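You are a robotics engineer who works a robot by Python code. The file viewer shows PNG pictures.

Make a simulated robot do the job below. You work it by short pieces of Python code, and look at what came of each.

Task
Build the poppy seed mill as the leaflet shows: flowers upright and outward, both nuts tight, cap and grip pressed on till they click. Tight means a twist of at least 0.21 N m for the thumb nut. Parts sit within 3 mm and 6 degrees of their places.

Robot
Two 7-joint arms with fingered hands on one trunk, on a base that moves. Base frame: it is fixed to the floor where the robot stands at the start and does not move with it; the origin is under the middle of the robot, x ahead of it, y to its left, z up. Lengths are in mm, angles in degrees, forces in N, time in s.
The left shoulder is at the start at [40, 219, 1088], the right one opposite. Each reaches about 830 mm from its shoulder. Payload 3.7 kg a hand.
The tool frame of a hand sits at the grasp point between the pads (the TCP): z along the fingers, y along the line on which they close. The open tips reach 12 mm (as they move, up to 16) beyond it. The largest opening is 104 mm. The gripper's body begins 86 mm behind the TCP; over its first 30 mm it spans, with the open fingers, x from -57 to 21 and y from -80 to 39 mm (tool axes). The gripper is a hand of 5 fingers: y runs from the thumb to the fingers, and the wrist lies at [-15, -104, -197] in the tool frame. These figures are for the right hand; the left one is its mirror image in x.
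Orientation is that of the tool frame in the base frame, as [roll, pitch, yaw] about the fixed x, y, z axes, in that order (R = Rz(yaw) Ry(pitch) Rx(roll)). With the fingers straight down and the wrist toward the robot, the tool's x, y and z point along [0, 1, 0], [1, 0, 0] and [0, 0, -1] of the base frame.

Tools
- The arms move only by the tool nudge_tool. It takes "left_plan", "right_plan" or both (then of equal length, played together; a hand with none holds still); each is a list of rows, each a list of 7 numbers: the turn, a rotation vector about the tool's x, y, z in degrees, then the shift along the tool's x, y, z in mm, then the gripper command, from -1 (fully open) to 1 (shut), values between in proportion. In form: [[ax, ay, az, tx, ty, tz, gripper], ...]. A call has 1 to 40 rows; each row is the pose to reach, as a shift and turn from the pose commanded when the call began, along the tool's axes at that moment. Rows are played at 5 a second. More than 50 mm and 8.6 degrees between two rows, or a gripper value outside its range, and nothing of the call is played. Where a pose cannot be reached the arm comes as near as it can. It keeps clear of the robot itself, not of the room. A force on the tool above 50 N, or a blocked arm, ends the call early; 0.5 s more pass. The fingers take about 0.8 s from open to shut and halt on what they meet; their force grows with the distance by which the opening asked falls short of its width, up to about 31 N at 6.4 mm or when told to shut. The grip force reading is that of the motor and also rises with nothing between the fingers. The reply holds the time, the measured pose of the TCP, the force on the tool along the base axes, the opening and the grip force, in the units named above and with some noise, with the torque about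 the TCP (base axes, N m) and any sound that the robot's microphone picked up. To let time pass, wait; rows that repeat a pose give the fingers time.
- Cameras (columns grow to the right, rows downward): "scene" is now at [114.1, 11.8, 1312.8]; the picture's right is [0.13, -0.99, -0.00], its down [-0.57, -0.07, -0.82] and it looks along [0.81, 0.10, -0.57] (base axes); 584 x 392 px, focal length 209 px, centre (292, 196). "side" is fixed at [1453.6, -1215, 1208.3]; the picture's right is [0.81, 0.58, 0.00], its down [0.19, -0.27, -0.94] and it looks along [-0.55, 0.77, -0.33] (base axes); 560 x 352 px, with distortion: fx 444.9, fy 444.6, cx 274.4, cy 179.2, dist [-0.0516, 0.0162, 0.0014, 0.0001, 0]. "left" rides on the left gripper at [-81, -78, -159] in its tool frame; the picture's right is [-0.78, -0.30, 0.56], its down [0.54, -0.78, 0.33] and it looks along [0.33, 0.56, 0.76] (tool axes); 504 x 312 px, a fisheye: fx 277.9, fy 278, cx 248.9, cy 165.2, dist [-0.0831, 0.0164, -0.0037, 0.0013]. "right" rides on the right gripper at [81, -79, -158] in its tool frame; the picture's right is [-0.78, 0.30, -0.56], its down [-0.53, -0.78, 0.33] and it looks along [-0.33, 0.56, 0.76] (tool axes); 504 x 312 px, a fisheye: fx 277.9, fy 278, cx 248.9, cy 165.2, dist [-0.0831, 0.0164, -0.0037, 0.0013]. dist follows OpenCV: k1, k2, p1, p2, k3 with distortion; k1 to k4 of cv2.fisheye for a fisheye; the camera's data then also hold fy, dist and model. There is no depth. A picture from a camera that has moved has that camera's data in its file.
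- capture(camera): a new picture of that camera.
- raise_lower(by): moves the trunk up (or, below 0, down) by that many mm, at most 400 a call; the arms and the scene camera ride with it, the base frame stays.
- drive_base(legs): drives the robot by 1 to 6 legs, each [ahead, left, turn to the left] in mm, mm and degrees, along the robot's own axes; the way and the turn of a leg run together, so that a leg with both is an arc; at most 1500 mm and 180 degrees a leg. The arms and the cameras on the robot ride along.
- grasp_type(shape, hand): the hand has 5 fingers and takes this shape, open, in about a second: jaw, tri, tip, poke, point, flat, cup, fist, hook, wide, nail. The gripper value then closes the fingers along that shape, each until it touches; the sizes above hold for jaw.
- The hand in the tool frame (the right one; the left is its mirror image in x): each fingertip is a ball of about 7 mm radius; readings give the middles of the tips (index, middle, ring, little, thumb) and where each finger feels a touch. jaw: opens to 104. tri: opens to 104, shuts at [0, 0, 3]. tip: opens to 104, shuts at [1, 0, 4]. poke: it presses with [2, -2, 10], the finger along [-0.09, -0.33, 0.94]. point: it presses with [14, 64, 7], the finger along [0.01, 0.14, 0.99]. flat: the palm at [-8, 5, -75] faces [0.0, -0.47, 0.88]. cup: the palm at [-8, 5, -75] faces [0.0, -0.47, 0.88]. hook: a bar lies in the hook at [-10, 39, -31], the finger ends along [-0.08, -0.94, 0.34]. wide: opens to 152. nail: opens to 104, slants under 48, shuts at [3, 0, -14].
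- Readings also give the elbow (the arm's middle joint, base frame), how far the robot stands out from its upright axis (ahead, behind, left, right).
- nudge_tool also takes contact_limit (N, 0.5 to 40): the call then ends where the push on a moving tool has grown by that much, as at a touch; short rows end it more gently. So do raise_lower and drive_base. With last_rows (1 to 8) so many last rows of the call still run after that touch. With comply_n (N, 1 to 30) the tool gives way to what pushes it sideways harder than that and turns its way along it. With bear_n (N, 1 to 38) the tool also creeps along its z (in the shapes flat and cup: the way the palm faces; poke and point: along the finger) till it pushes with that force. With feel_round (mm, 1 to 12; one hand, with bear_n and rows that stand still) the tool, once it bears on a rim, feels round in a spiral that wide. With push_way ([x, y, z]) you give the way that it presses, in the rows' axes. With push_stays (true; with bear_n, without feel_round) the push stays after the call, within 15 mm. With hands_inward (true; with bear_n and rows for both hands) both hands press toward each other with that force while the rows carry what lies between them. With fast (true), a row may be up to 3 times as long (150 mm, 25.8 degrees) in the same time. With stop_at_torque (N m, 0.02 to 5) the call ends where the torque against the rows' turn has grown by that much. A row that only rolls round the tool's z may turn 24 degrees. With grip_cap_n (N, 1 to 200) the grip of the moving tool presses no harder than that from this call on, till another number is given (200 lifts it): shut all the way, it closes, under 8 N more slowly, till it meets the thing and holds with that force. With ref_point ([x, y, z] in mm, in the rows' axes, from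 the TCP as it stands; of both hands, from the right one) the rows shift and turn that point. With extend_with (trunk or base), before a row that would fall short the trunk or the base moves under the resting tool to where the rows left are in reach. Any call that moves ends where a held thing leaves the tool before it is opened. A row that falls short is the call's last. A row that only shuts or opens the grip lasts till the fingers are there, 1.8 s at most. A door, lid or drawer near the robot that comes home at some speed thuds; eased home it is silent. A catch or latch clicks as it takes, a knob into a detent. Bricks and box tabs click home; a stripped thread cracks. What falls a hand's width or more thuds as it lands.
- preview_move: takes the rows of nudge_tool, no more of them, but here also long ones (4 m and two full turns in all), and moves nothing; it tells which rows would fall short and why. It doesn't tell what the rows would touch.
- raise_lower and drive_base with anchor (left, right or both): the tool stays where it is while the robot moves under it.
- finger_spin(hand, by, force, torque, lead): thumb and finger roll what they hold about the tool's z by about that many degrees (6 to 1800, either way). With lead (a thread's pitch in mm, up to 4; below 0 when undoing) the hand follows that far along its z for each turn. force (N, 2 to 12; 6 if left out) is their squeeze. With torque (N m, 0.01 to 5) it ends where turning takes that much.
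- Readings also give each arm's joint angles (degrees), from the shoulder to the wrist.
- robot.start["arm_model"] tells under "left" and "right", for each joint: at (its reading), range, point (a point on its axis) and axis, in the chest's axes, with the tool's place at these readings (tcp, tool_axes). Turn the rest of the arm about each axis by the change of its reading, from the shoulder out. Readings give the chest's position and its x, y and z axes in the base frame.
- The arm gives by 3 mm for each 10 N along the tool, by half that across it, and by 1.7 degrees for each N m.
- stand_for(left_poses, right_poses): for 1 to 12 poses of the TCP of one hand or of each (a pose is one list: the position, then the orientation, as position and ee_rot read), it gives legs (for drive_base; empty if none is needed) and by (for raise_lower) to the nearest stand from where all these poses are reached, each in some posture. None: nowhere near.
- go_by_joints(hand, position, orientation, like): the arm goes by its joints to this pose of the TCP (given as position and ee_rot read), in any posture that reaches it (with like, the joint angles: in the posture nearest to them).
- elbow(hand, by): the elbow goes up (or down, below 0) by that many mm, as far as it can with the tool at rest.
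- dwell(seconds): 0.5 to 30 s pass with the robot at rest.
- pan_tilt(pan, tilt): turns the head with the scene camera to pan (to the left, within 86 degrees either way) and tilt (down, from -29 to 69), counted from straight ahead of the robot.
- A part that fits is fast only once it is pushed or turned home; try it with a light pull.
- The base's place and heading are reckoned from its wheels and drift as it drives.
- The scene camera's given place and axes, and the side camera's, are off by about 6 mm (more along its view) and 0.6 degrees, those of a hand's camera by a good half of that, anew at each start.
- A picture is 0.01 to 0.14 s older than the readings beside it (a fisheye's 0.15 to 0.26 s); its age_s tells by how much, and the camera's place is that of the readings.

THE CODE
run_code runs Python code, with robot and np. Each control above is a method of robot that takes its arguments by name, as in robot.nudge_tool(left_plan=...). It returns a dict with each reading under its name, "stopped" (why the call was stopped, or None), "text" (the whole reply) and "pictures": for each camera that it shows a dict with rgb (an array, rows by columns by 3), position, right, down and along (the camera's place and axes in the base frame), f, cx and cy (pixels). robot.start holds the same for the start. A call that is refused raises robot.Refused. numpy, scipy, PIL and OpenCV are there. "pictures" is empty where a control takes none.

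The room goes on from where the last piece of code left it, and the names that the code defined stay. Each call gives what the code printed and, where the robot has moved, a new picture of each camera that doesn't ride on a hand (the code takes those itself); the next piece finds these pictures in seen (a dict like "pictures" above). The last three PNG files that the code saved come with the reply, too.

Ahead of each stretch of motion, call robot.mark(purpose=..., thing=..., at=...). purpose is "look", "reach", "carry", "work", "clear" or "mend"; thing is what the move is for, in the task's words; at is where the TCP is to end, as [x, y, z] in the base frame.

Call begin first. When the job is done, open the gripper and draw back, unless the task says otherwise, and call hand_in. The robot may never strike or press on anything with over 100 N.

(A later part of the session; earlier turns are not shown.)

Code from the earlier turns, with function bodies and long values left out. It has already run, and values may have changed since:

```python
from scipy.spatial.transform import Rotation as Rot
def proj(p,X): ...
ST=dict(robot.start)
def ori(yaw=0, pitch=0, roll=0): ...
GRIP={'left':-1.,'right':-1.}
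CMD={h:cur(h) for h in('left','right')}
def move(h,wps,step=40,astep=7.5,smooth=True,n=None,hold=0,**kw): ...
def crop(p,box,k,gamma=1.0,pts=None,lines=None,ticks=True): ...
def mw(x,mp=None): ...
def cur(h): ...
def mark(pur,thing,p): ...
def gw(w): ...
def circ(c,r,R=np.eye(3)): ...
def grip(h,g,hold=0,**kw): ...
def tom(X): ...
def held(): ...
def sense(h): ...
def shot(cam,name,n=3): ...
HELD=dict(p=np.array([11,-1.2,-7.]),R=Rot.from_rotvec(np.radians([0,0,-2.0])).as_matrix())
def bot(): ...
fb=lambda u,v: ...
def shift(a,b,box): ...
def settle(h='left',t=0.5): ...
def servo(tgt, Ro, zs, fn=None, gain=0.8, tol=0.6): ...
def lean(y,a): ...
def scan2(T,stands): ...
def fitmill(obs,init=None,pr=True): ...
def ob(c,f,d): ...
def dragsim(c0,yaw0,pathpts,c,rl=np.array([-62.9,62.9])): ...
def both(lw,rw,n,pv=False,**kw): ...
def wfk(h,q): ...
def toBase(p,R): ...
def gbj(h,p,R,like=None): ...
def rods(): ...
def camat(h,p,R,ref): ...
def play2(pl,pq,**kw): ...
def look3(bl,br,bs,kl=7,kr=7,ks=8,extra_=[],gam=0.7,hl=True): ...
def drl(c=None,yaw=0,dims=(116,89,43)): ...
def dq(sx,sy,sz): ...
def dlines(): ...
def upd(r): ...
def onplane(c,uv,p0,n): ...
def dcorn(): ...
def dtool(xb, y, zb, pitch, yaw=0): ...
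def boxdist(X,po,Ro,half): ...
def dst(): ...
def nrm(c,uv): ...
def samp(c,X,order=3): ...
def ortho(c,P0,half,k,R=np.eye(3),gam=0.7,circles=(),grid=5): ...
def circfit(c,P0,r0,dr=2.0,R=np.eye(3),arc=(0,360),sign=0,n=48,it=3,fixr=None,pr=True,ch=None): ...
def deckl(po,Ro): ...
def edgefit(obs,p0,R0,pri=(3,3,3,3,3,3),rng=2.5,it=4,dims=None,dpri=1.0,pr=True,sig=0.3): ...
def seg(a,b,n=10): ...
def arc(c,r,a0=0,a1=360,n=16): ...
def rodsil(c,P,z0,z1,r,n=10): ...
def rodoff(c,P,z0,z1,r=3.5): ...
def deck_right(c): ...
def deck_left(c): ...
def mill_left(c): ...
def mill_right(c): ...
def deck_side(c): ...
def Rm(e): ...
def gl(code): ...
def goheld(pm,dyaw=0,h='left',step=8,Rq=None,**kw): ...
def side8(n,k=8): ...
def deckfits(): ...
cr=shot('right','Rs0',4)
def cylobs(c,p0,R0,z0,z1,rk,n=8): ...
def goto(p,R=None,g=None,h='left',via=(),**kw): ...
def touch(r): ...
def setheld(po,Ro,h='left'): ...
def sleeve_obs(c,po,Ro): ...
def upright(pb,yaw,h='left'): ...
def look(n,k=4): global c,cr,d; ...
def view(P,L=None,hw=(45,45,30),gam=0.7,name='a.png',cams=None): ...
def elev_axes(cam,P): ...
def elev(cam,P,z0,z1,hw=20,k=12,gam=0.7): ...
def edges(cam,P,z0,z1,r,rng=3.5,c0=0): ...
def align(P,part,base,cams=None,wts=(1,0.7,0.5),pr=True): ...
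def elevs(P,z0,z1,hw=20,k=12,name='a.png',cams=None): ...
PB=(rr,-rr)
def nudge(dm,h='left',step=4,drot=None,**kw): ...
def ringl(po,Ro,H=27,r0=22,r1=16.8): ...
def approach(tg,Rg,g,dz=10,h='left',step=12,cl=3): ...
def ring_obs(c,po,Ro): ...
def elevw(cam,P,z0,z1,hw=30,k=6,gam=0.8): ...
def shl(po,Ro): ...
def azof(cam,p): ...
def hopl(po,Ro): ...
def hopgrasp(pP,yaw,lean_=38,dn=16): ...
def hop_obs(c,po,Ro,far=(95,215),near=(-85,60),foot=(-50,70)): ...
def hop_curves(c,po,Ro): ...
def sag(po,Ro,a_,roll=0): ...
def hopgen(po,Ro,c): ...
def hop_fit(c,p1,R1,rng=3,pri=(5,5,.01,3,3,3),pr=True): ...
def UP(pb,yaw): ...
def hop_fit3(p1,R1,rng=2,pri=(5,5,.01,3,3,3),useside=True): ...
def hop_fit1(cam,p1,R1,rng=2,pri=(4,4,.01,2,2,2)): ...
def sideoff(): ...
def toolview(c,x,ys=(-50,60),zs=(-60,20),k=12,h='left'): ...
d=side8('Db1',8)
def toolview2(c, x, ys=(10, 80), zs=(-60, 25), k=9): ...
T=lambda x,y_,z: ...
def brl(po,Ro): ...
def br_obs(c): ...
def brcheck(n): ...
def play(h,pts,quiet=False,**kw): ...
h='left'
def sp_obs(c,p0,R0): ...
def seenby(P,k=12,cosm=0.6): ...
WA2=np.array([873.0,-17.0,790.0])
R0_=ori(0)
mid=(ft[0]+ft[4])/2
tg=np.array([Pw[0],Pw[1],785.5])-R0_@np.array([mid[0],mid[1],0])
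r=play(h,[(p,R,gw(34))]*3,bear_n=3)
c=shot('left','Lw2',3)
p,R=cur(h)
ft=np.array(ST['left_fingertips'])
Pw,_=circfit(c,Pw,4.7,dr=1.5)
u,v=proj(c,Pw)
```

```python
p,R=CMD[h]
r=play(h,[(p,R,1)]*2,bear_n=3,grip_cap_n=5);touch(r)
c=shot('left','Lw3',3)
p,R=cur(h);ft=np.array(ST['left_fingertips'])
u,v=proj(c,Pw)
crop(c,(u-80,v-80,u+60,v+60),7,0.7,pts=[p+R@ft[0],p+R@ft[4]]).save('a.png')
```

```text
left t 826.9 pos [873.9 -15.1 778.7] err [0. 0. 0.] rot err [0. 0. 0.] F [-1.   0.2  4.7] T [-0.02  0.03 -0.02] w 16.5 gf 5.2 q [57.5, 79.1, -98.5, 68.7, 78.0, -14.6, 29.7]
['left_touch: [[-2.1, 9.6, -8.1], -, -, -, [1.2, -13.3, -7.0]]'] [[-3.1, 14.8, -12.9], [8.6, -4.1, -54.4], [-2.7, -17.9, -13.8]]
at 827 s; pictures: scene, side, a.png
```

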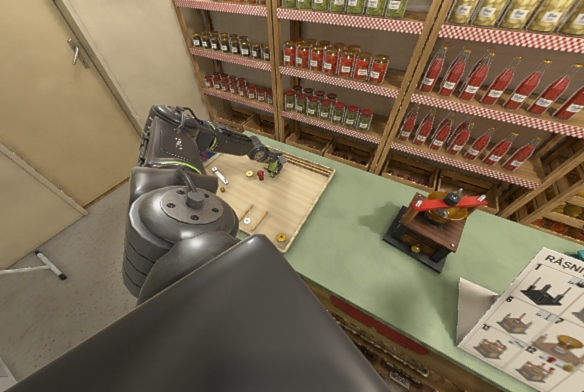

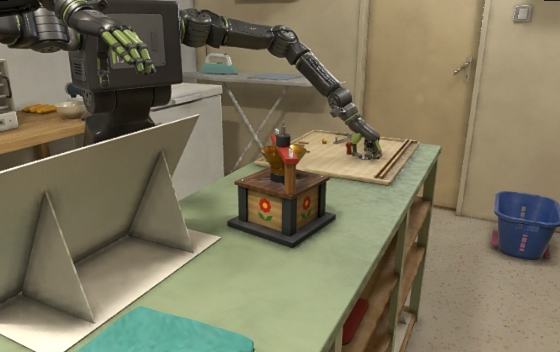

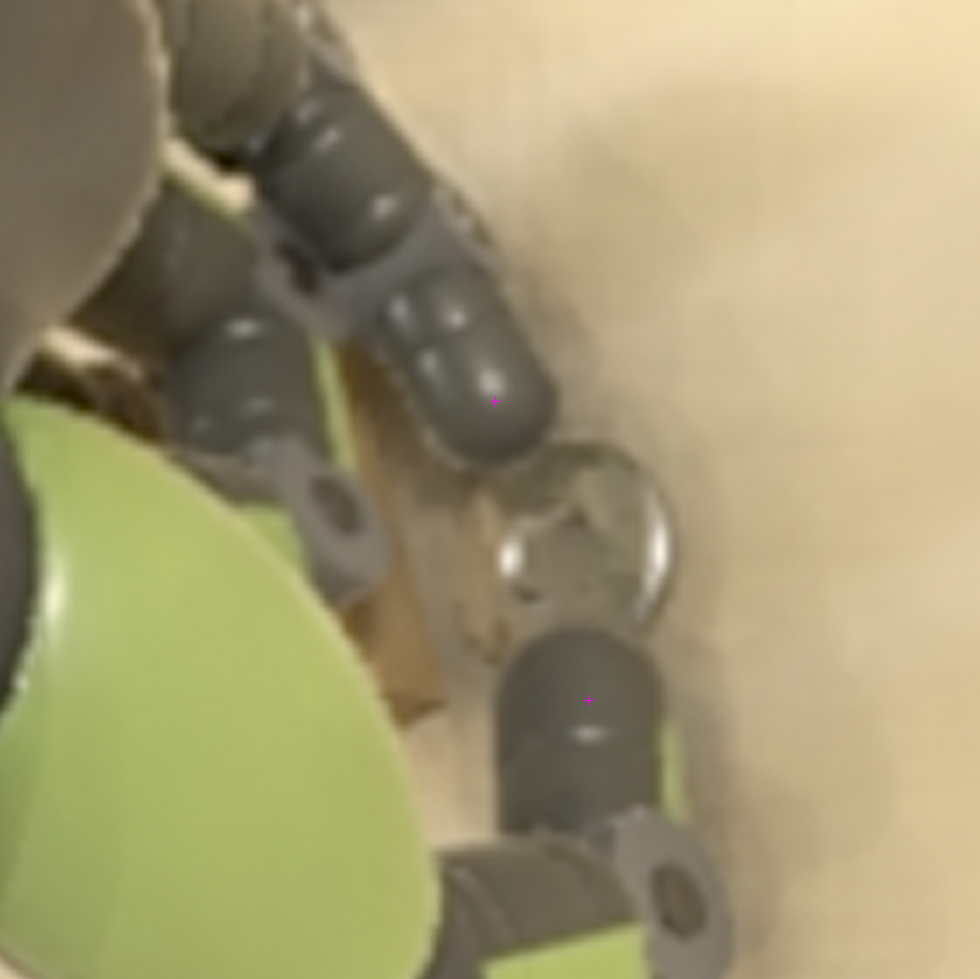

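```python
mark('carry','washer',mw([PB[0],PB[1],163]))
p,R=CMD[h]
r=play(h,[(p+[0,0,8*i],R,1) for i in range(1,6)]);touch(r)
c=shot('left','Lw4',3)
p,R=cur(h);ft=np.array(ST['left_fingertips'])
u,v=proj(c,p+R@[-1,-2,-9])
crop(c,(u-50,v-50,u+40,v+40),10,0.7,pts=[p+R@ft[0],p+R@ft[4]]).save('a.png')
```

```text
left t 828.8 pos [873.9 -16.2 817.7] err [-0.  -1.1 -1. ] rot err [-0.1  0.   0. ] F [-0.1 -0.1 -1. ] T [-0.01  0.03 -0.01] w 15.8 gf 4.7 q [60.7, 83.7, -95.5, 74.4, 76.6, -20.5, 29.0]
['left_touch: [[-1.6, 10.2, -7.7], -, -, -, [1.4, -12.5, -7.5]]'] [[-3.0, 15.3, -13.1], [9.0, -3.2, -57.0], [-2.7, -17.9, -13.8]]
at 829 s; pictures: scene, side, a.png
```

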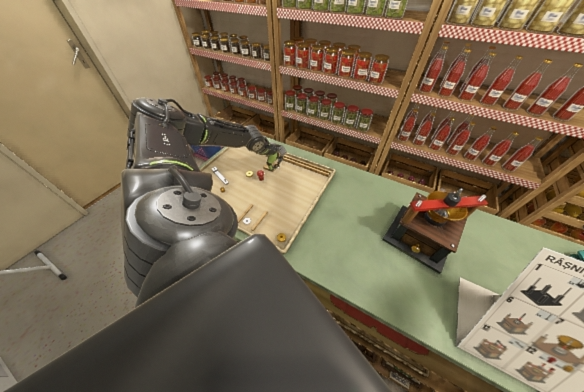

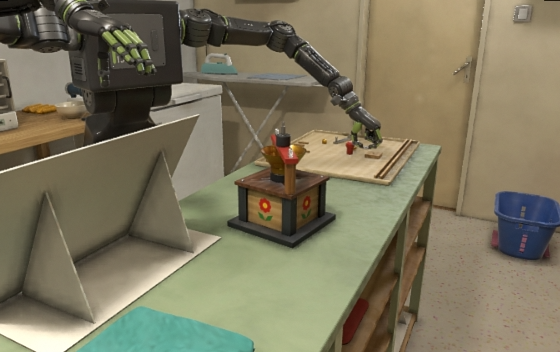

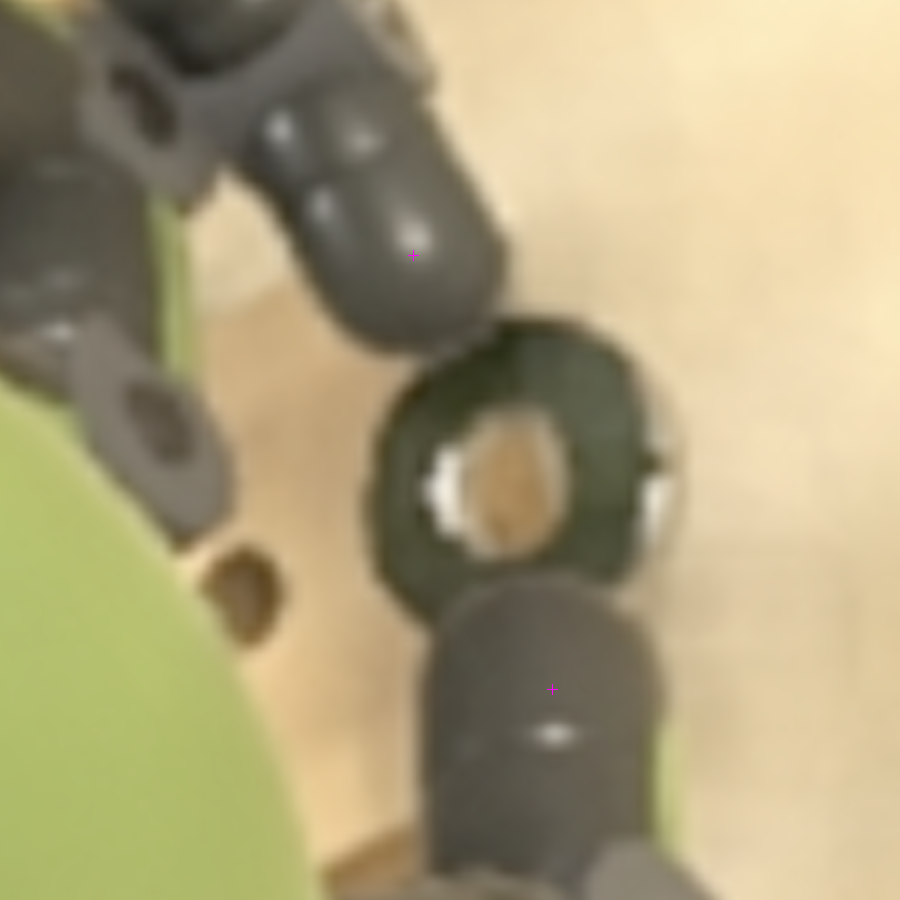

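```python
def wa_fit(c,p0,R0,pri=(8,8,0.01,2,2,1.0),pr=True):
    az=np.degrees(np.arctan2(*(R0.T@(c['position']-p0))[[1,0]]))
    p,R=cur('left');ya=np.degrees(np.arctan2(*(R0.T@R[:,1])[[1,0]]))
    obs=[(c,lambda d:arc([0,0,0],d[0],ya+25,ya+150,14)),(c,lambda d:arc([0,0,0],d[0],ya-75,ya-20,8)),(c,lambda d:arc([0,0,0],d[1],az-60,az+60,8))]
    return edgefit(obs,p0,R0,pri=pri,dims=[11.5,5.0],dpri=0.15,rng=2.5,pr=pr)
p,R=cur(h)
pw,Rw,dw=wa_fit(c,p+R@[-0.5,-1.3,-9],np.eye(3))
setheld(pw,Rw)
wal=lambda p,R:[circ(p,11.5,R),circ(p,5.0,R),circ(p-3*R[:,2],11.5,R)]
u,v=proj(c,pw)
crop(c,(u-35,v-35,u+35,v+35),12,0.7,lines=wal(pw,Rw)).save('a.png')
view(pw,wal(pw,Rw),hw=(30,20),cams=(c,side8('Dw4',6)),name='b.png')
```

```text
edgefit [ 1.05 -1.8   0.   -0.22 -1.55  0.11] dims [11.84  4.7 ] sd [1.61 1.83 0.01 0.52 0.52 0.95 0.15 0.25] mean res [0.04, 0.09, -0.08]
held [-2.05 -1.53 -9.1 ] axis in tool [-0.025 -0.032 -0.999]
at 831 s; pictures: a.png, b.png
```

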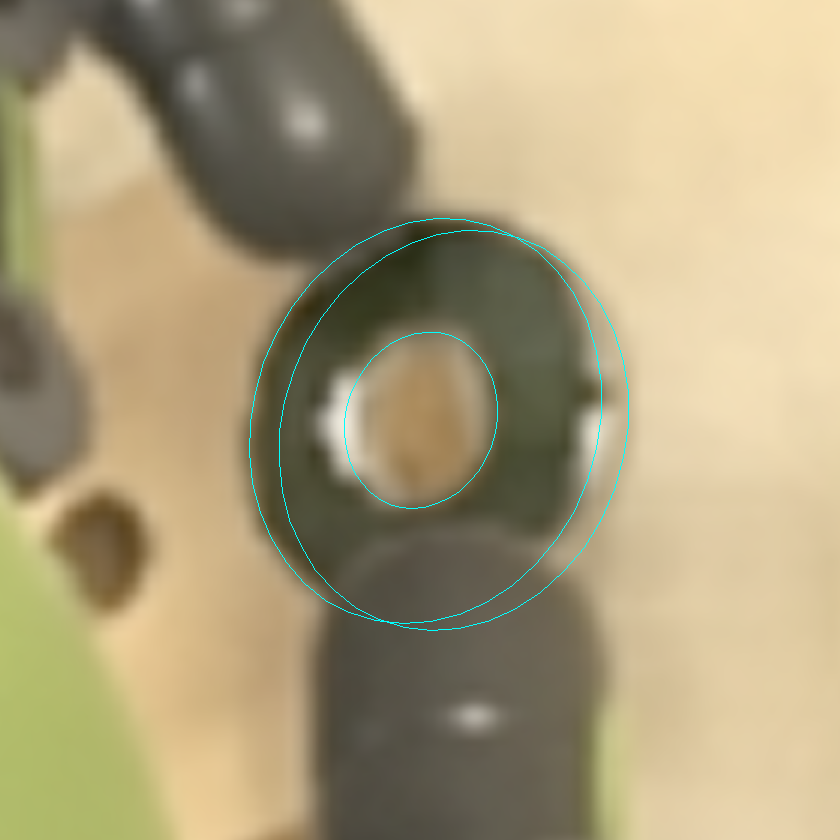

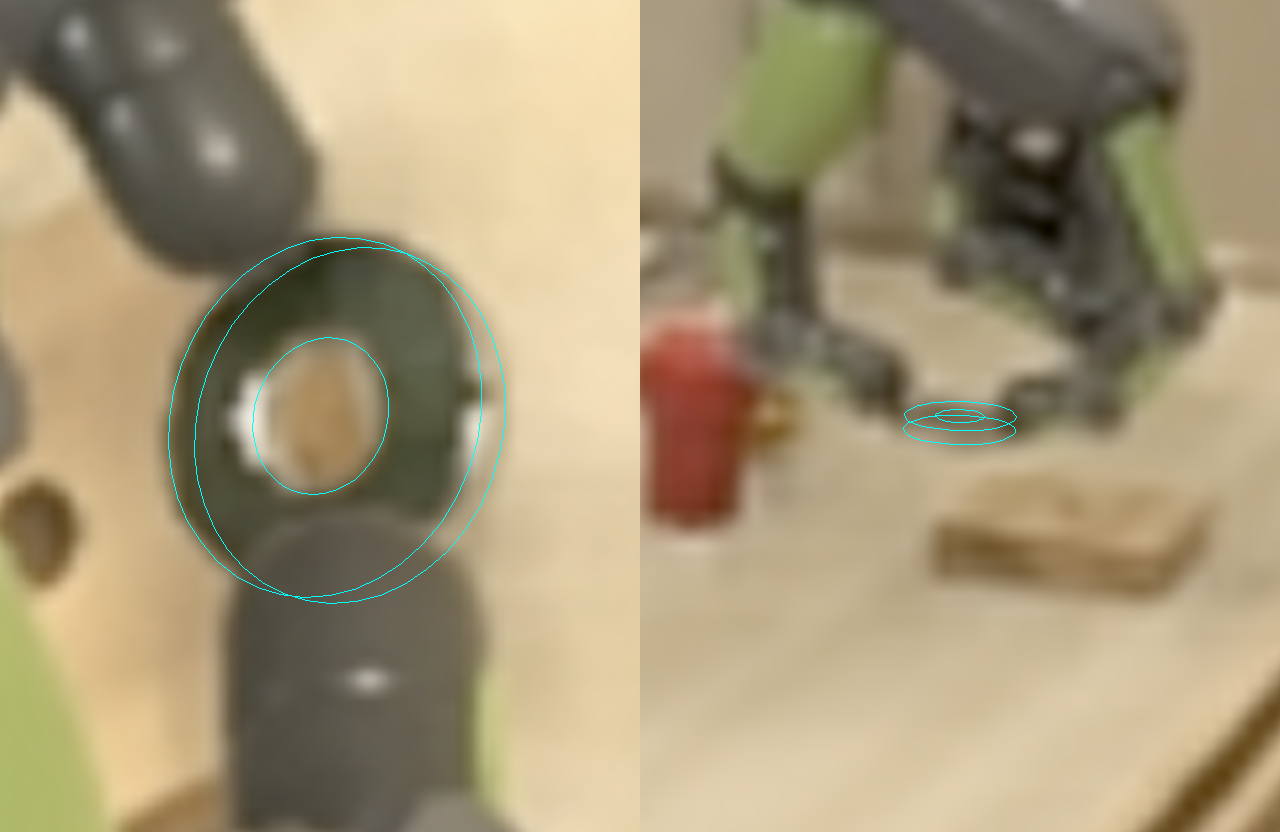

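```python
p,R=cur(h);HELD['R']=R.T@np.eye(3)
pt,Rt=upright(mw([PB[0],PB[1],200]),-10)
wps=[(np.array([868,-130,935.]),ori(-2),1),(np.array([865,-400,1045.]),ori(-6),1),(np.array([pt[0],pt[1]+45,1045.]),Rt,1),(pt+[0,0,25],Rt,1),(pt,Rt,1)]
r=move(h,wps,step=32);touch(r)
look('w5');ph,Rh=held();print(tom(ph))
pw,Rw,dw=wa_fit(c,ph,Rh,pri=(4,4,0.01,2,2,0.5))
view(mw([PB[0],PB[1],190]),wal(ph,Rh),hw=(45,35,22))
elevs(PB,160,220,hw=24,k=11,name='b.png')
```

```text
left t 839.4 pos [ 887.3 -669.6  982.4] err [ 0.4 -2.8 -4.3] rot err [ 0.2  0.  -0.2] F [0.8 0.3 0.2] T [-0.   -0.02 -0.03] w 16.1 gf 5.4 q [84.6, 1.5, -82.6, 44.6, 49.5, -71.0, 60.8]
['left_touch: [[-0.6, 10.4, -7.1], -, -, -, [0.9, -12.1, -6.5]]'] [[-3.0, 15.3, -13.1], [9.0, -3.2, -57.0], [-2.4, -17.0, -15.4]]
[ 63.77702014 -65.89938941 195.57505886]
edgefit [ 6.04  0.82  0.    0.35 -1.59  0.05] dims [11.85  4.1 ] sd [1.89 2.18 0.01 0.36 0.31 0.5  0.1  0.31] mean res [0.03, 0.06, -0.15]
at 841 s; pictures: scene, side, a.png, b.png
```

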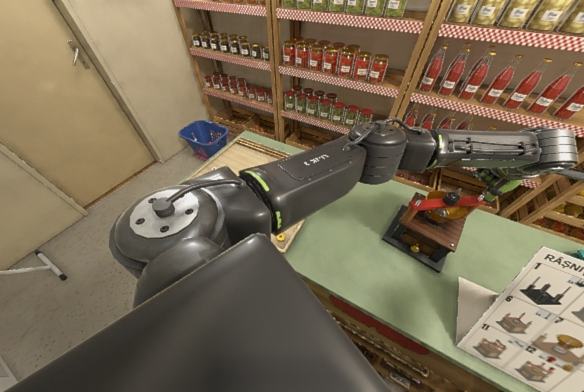

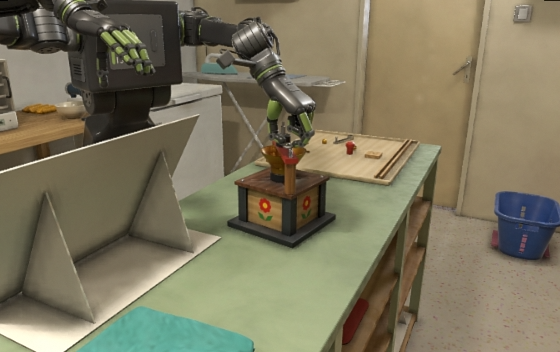

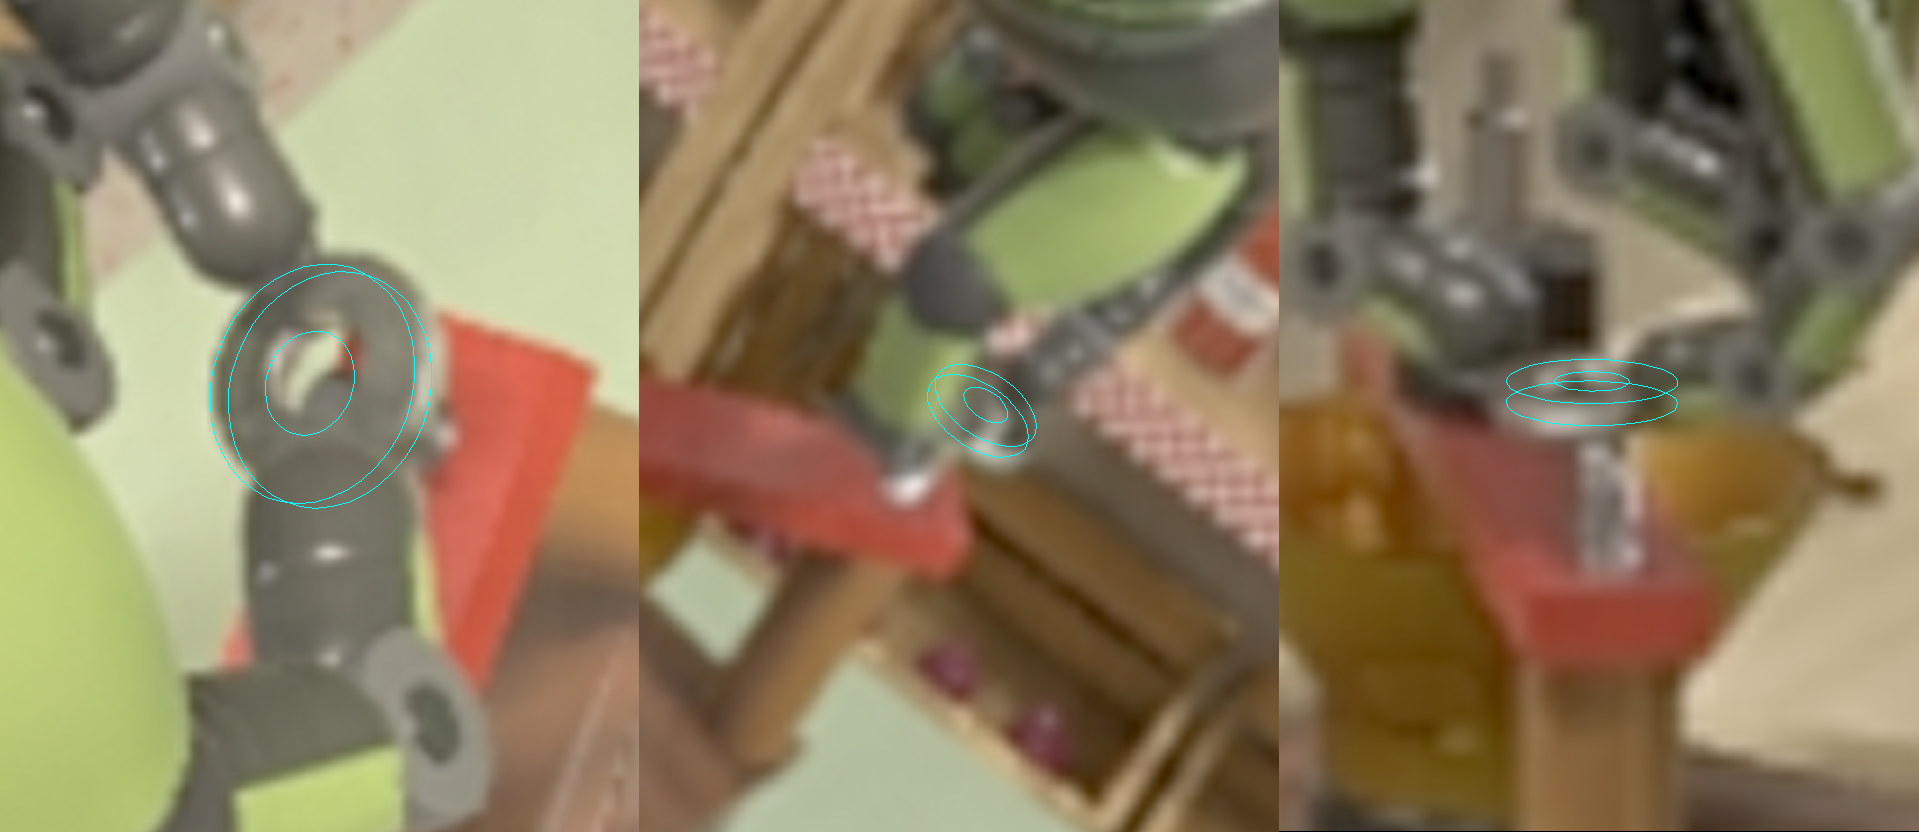

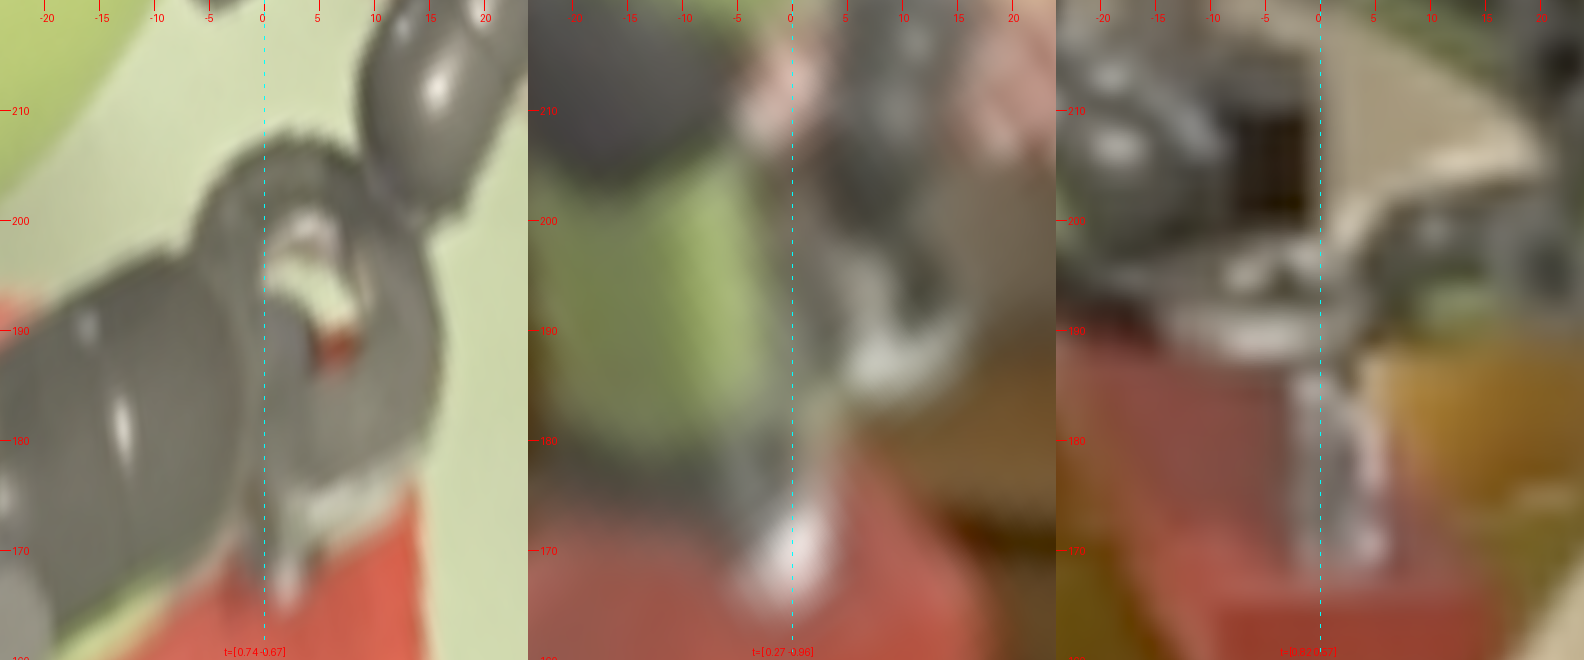

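```python
r=nudge([1.0,5.2,-1.0],step=3,contact_limit=2)
look('w6');ph,Rh=held();print(tom(ph))
view(mw([PB[0],PB[1],190]),None,hw=(35,25,16))
elevs(PB,160,220,hw=24,k=11,name='b.png')
```

```text
left t 843.4 pos [ 887.  -666.   982.4] err [-1.9 -4.2 -3.3] rot err [ 0.2  0.1 -0.1] F [ 0.5 -0.1  0.1] T [ 0.02 -0.03  0.  ] w 16.1 gf 5.0 q [85.3, 2.7, -84.8, 45.9, 51.4, -70.4, 61.5]
[ 62.7479809  -62.3891918  195.68798731]
at 845 s; pictures: scene, side, a.png, b.png
```

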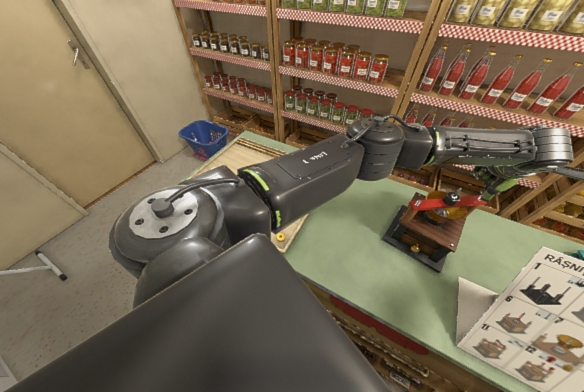

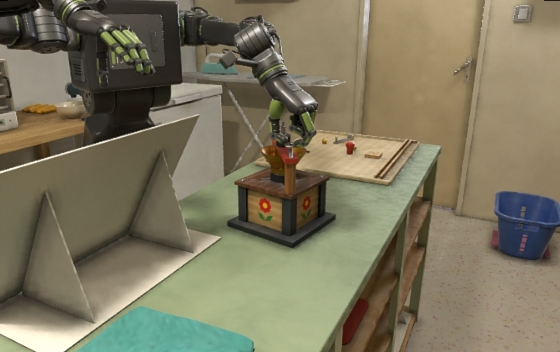

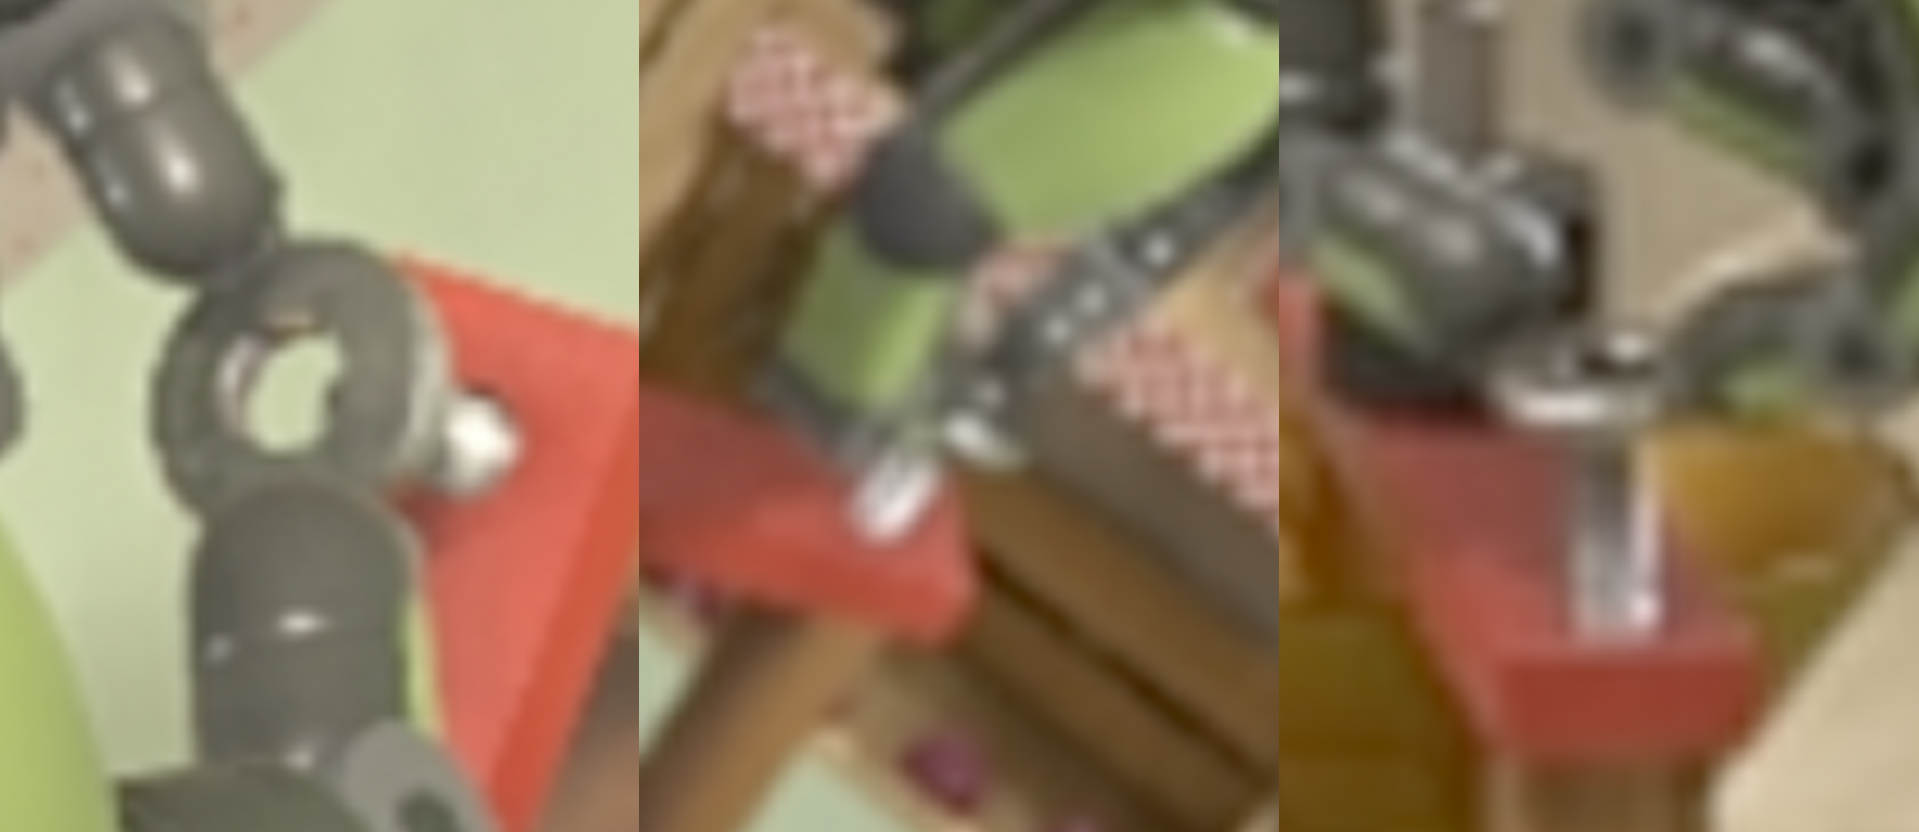

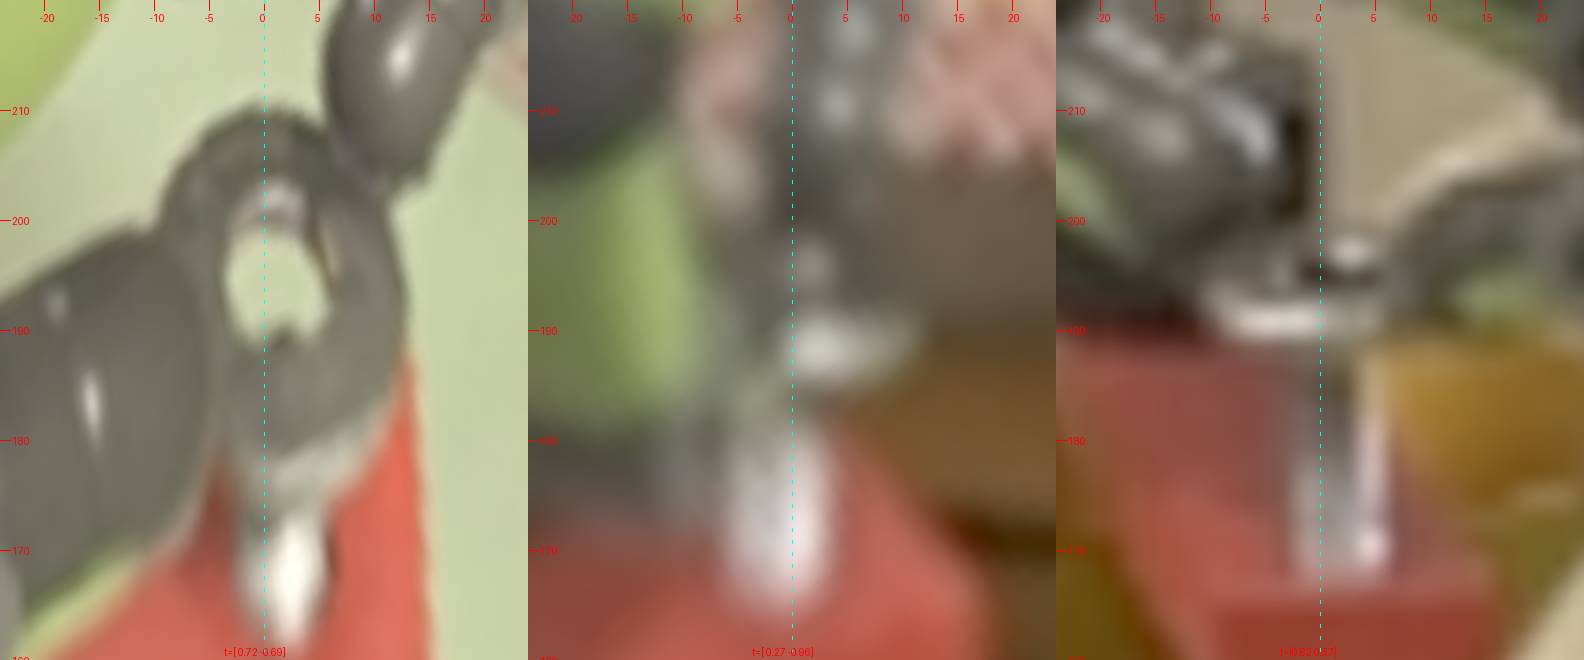

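```python
r=nudge([0.9,0.8,-4.0],step=2,contact_limit=1.5)
look('w7');ph,Rh=held();print(tom(ph))
view(mw([PB[0],PB[1],190]),None,hw=(35,25,16))
elevs(PB,160,220,hw=24,k=11,name='b.png')
```

```text
left t 847.6 pos [ 889.  -665.   977.4] err [-0.9 -3.8 -4.2] rot err [ 0.4  0.1 -0.1] F [-0.9 -0.4 -0.3] T [ 0.03  0.01 -0.03] w 16.1 gf 4.8 q [84.9, 2.9, -84.9, 45.9, 51.1, -70.1, 61.6]
[ 64.53170661 -61.10634867 190.72493057]
at 849 s; pictures: scene, side, a.png, b.png
```

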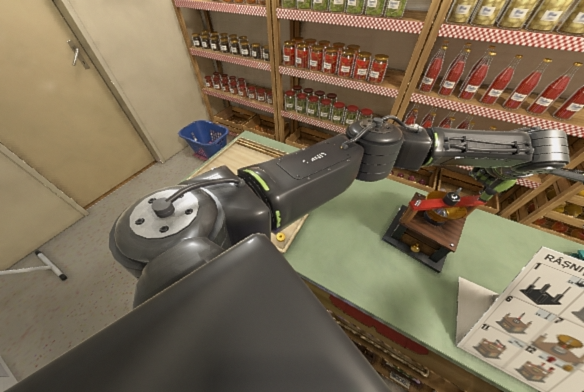

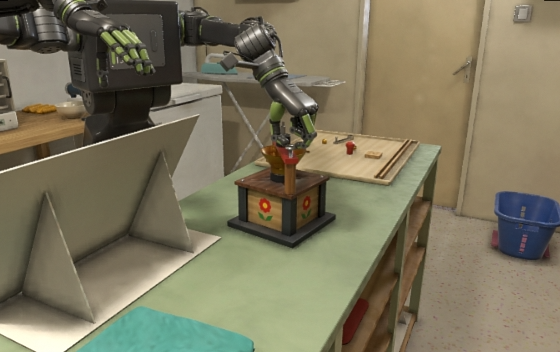

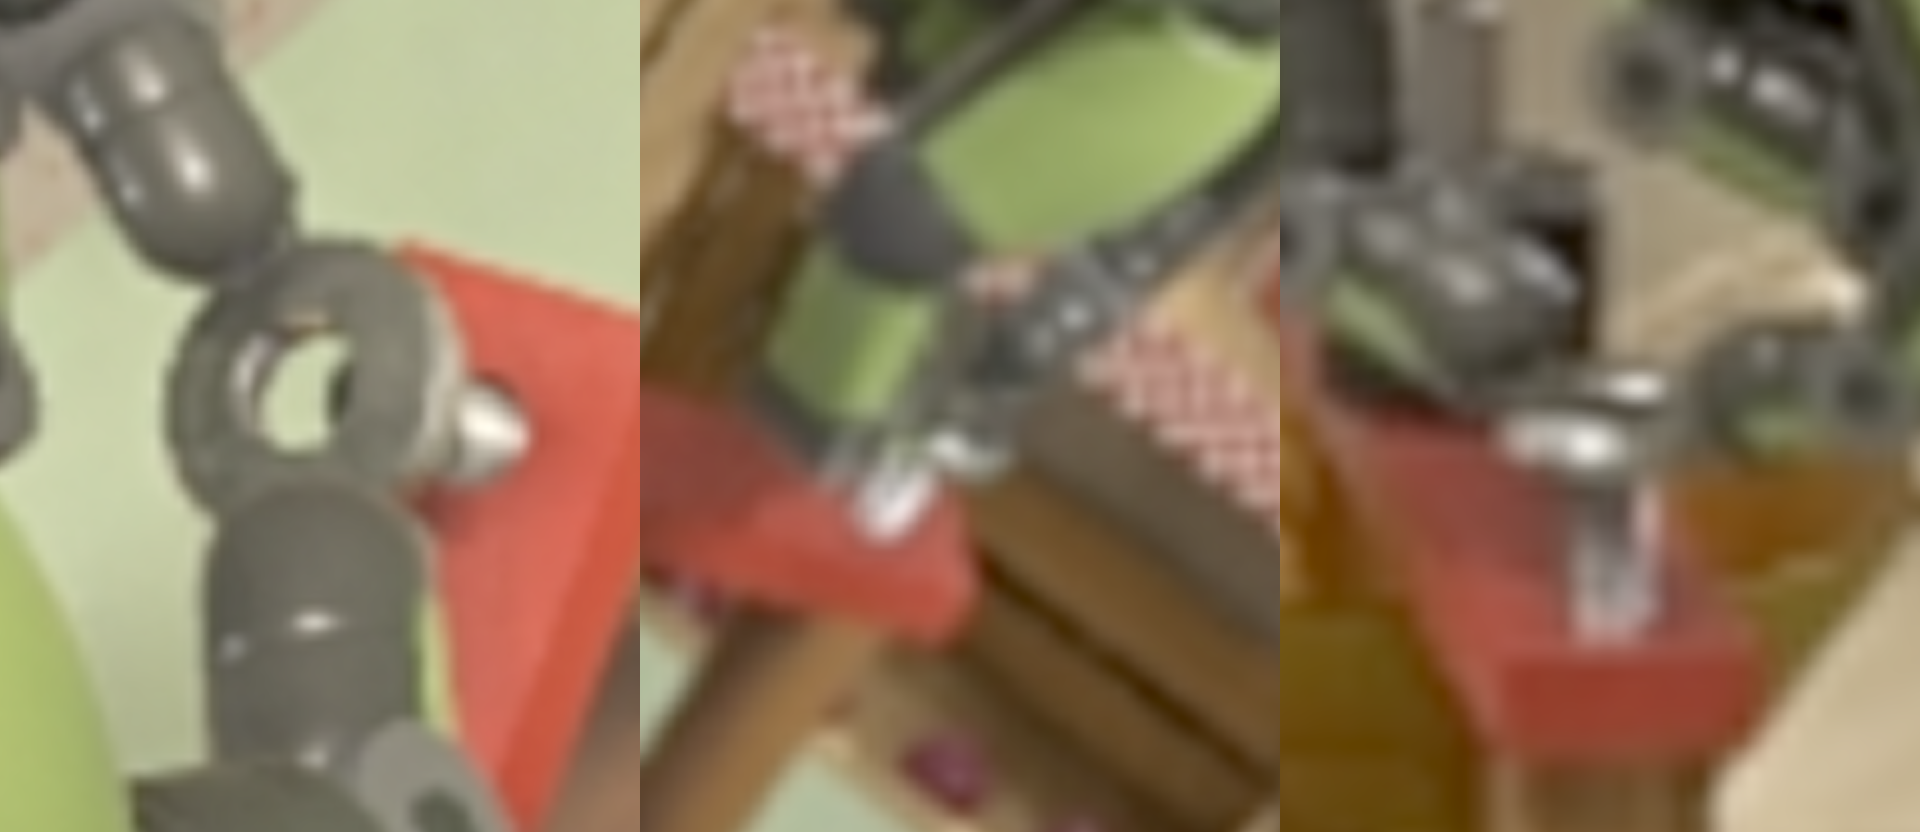

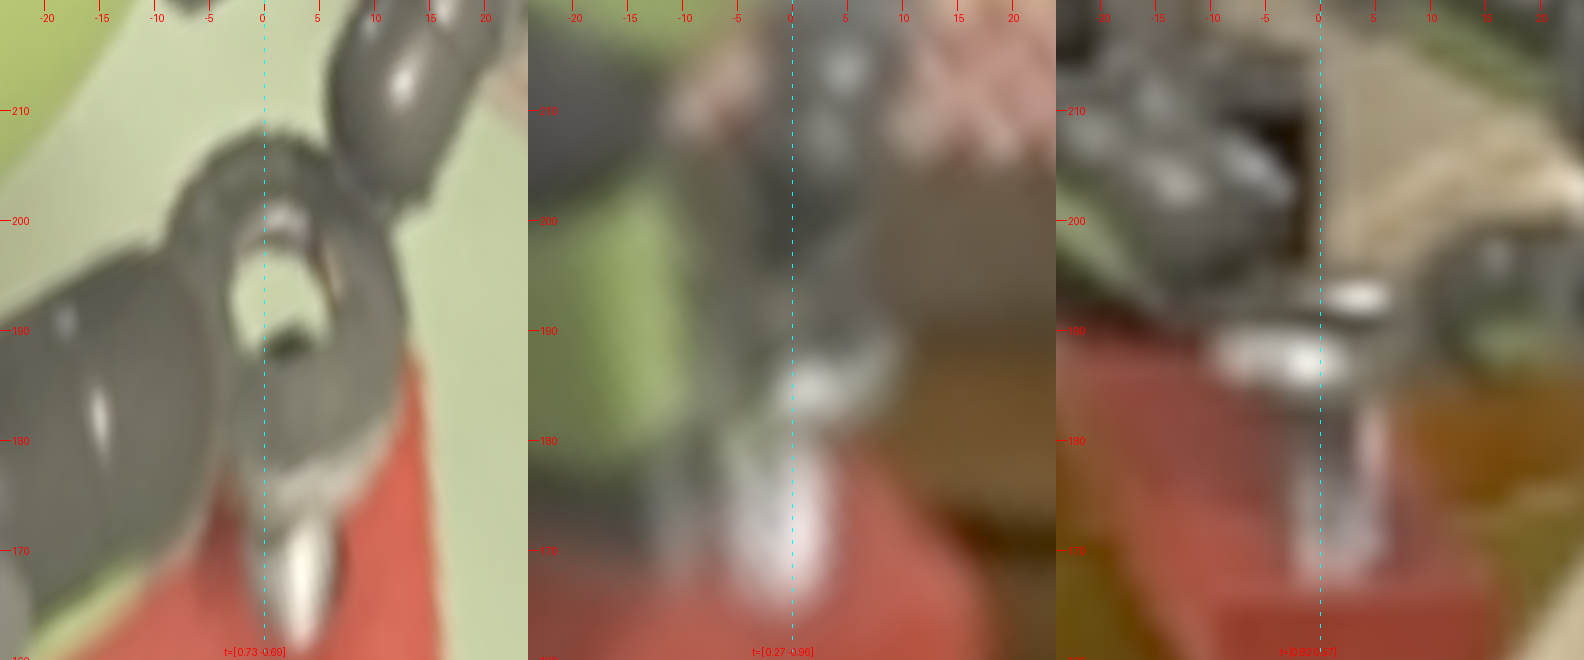

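```python
r=nudge([0.3,-0.3,-8.0],step=2,contact_limit=1.5)
look('w8');ph,Rh=held();print(tom(ph));touch(r)
view(mw([PB[0],PB[1],185]),None,hw=(35,25,16))
```

```text
left t 852.0 pos [ 889.7 -663.3  975.6] err [-0.4 -1.9  0.1] rot err [ 0.3  0.1 -0.1] F [ 0.  -0.3  0.1] T [-0.02  0.   -0.04] w 16.3 gf 4.8 q [84.7, 2.9, -84.8, 45.8, 51.0, -69.8, 61.5]
  | stopped in row 4 (left hand): the force on the tool changed by as much as was asked; the commanded pose now lies on the row's line, as far along as the tool got
[ 65.05595154 -59.04999139 189.01876103]
['left_touch: [[-1.0, 9.2, -8.0], -, -, -, [-0.1, -11.8, -7.7]]'] [[-3.3, 15.0, -12.9], [9.0, -3.2, -57.0], [-2.4, -17.0, -15.4]]
at 853 s; pictures: scene, side, a.png
```

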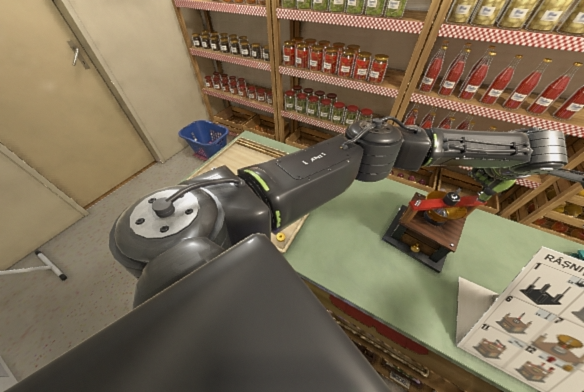

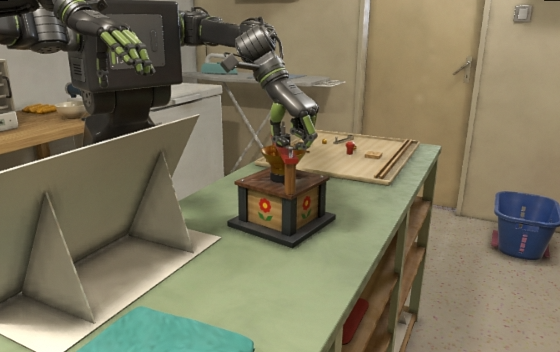

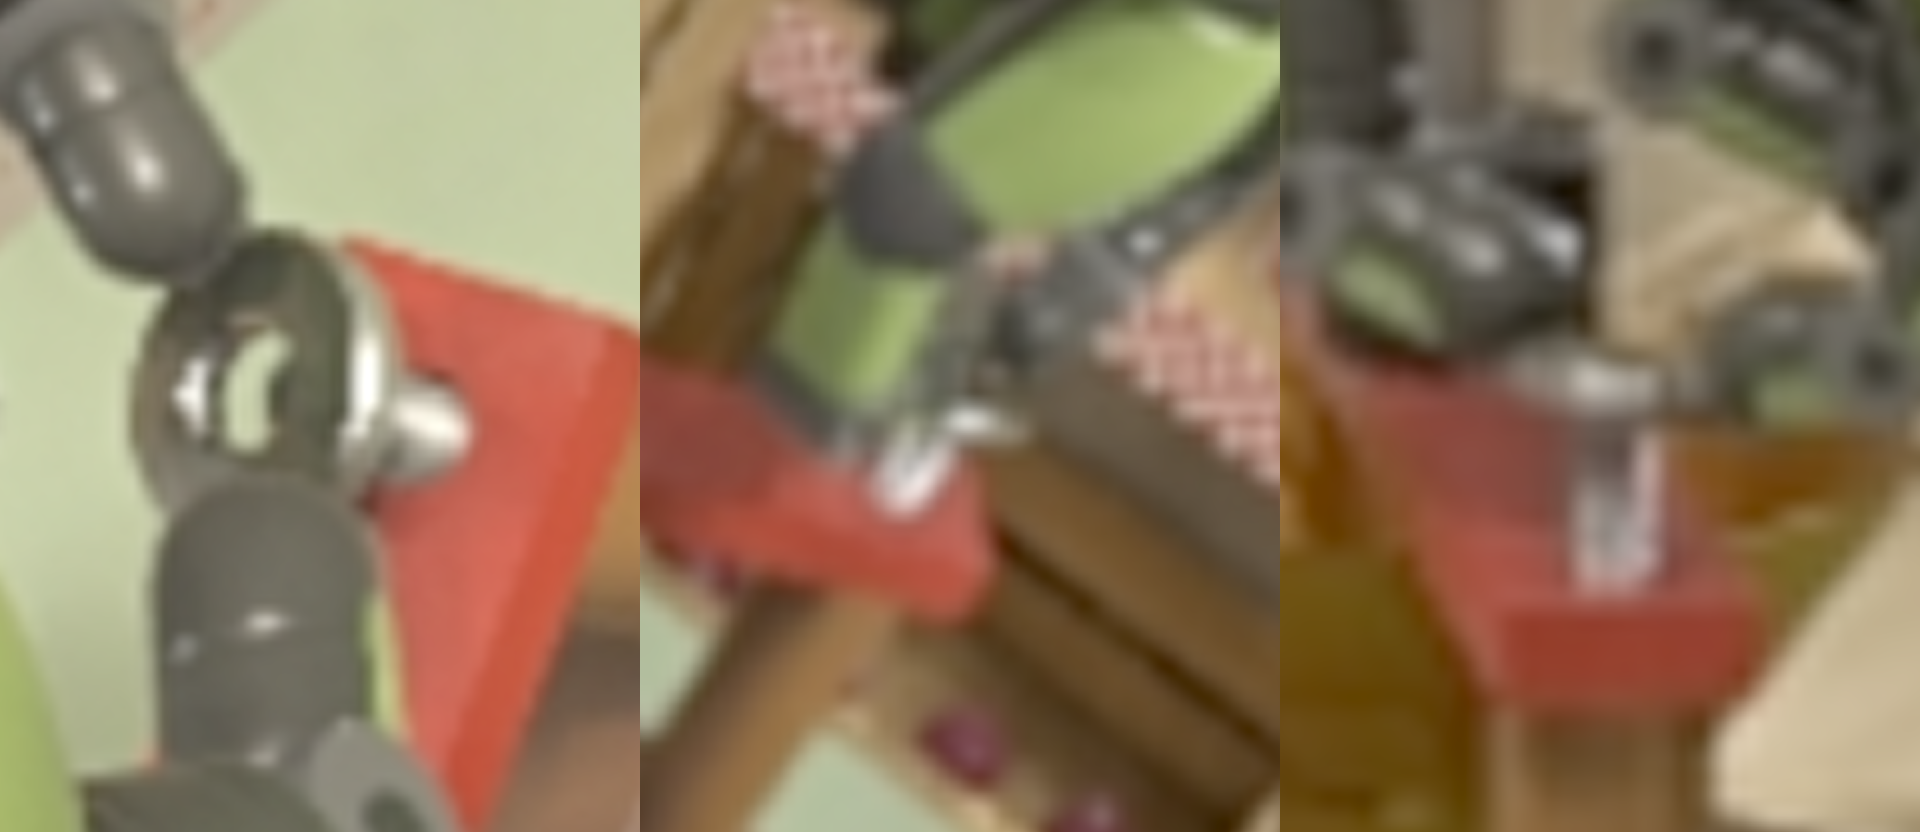

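```python
elevs(PB,160,220,hw=24,k=11,name='b.png')
p,R=cur(h);ph,Rh=held()
R1=Rot.from_rotvec(np.radians(-14)*R[:,1]).as_matrix()
pw,Rw,dw=wa_fit(c,ph,R1,pri=(8,8,0.01,2,2,0.5))
print(R.T@(pw-p),R.T@Rw[:,2],tom(pw))
u,v=proj(c,pw)
top=mw([PB[0],PB[1],186.5])
crop(c,(u-35,v-35,u+45,v+35),12,0.7,lines=wal(pw,Rw)+[(circ(top,4),(255,255,0)),(circ(top-[0,0,17.5],4),(255,255,0))]).save('a.png')
```

```text
edgefit [ 5.4   7.94  0.    1.86 -0.85  0.15] dims [11.65  5.01] sd [1.06 1.42 0.01 0.46 0.4  0.51 0.13 0.13] mean res [0.07, -0.02, 0.03]
[-2.506877    0.44959326 -9.36919443] [ 0.17059714  0.14908659 -0.97399682] [ 67.03994522 -59.49147396 189.28575671]
at 853 s; pictures: b.png, a.png
```

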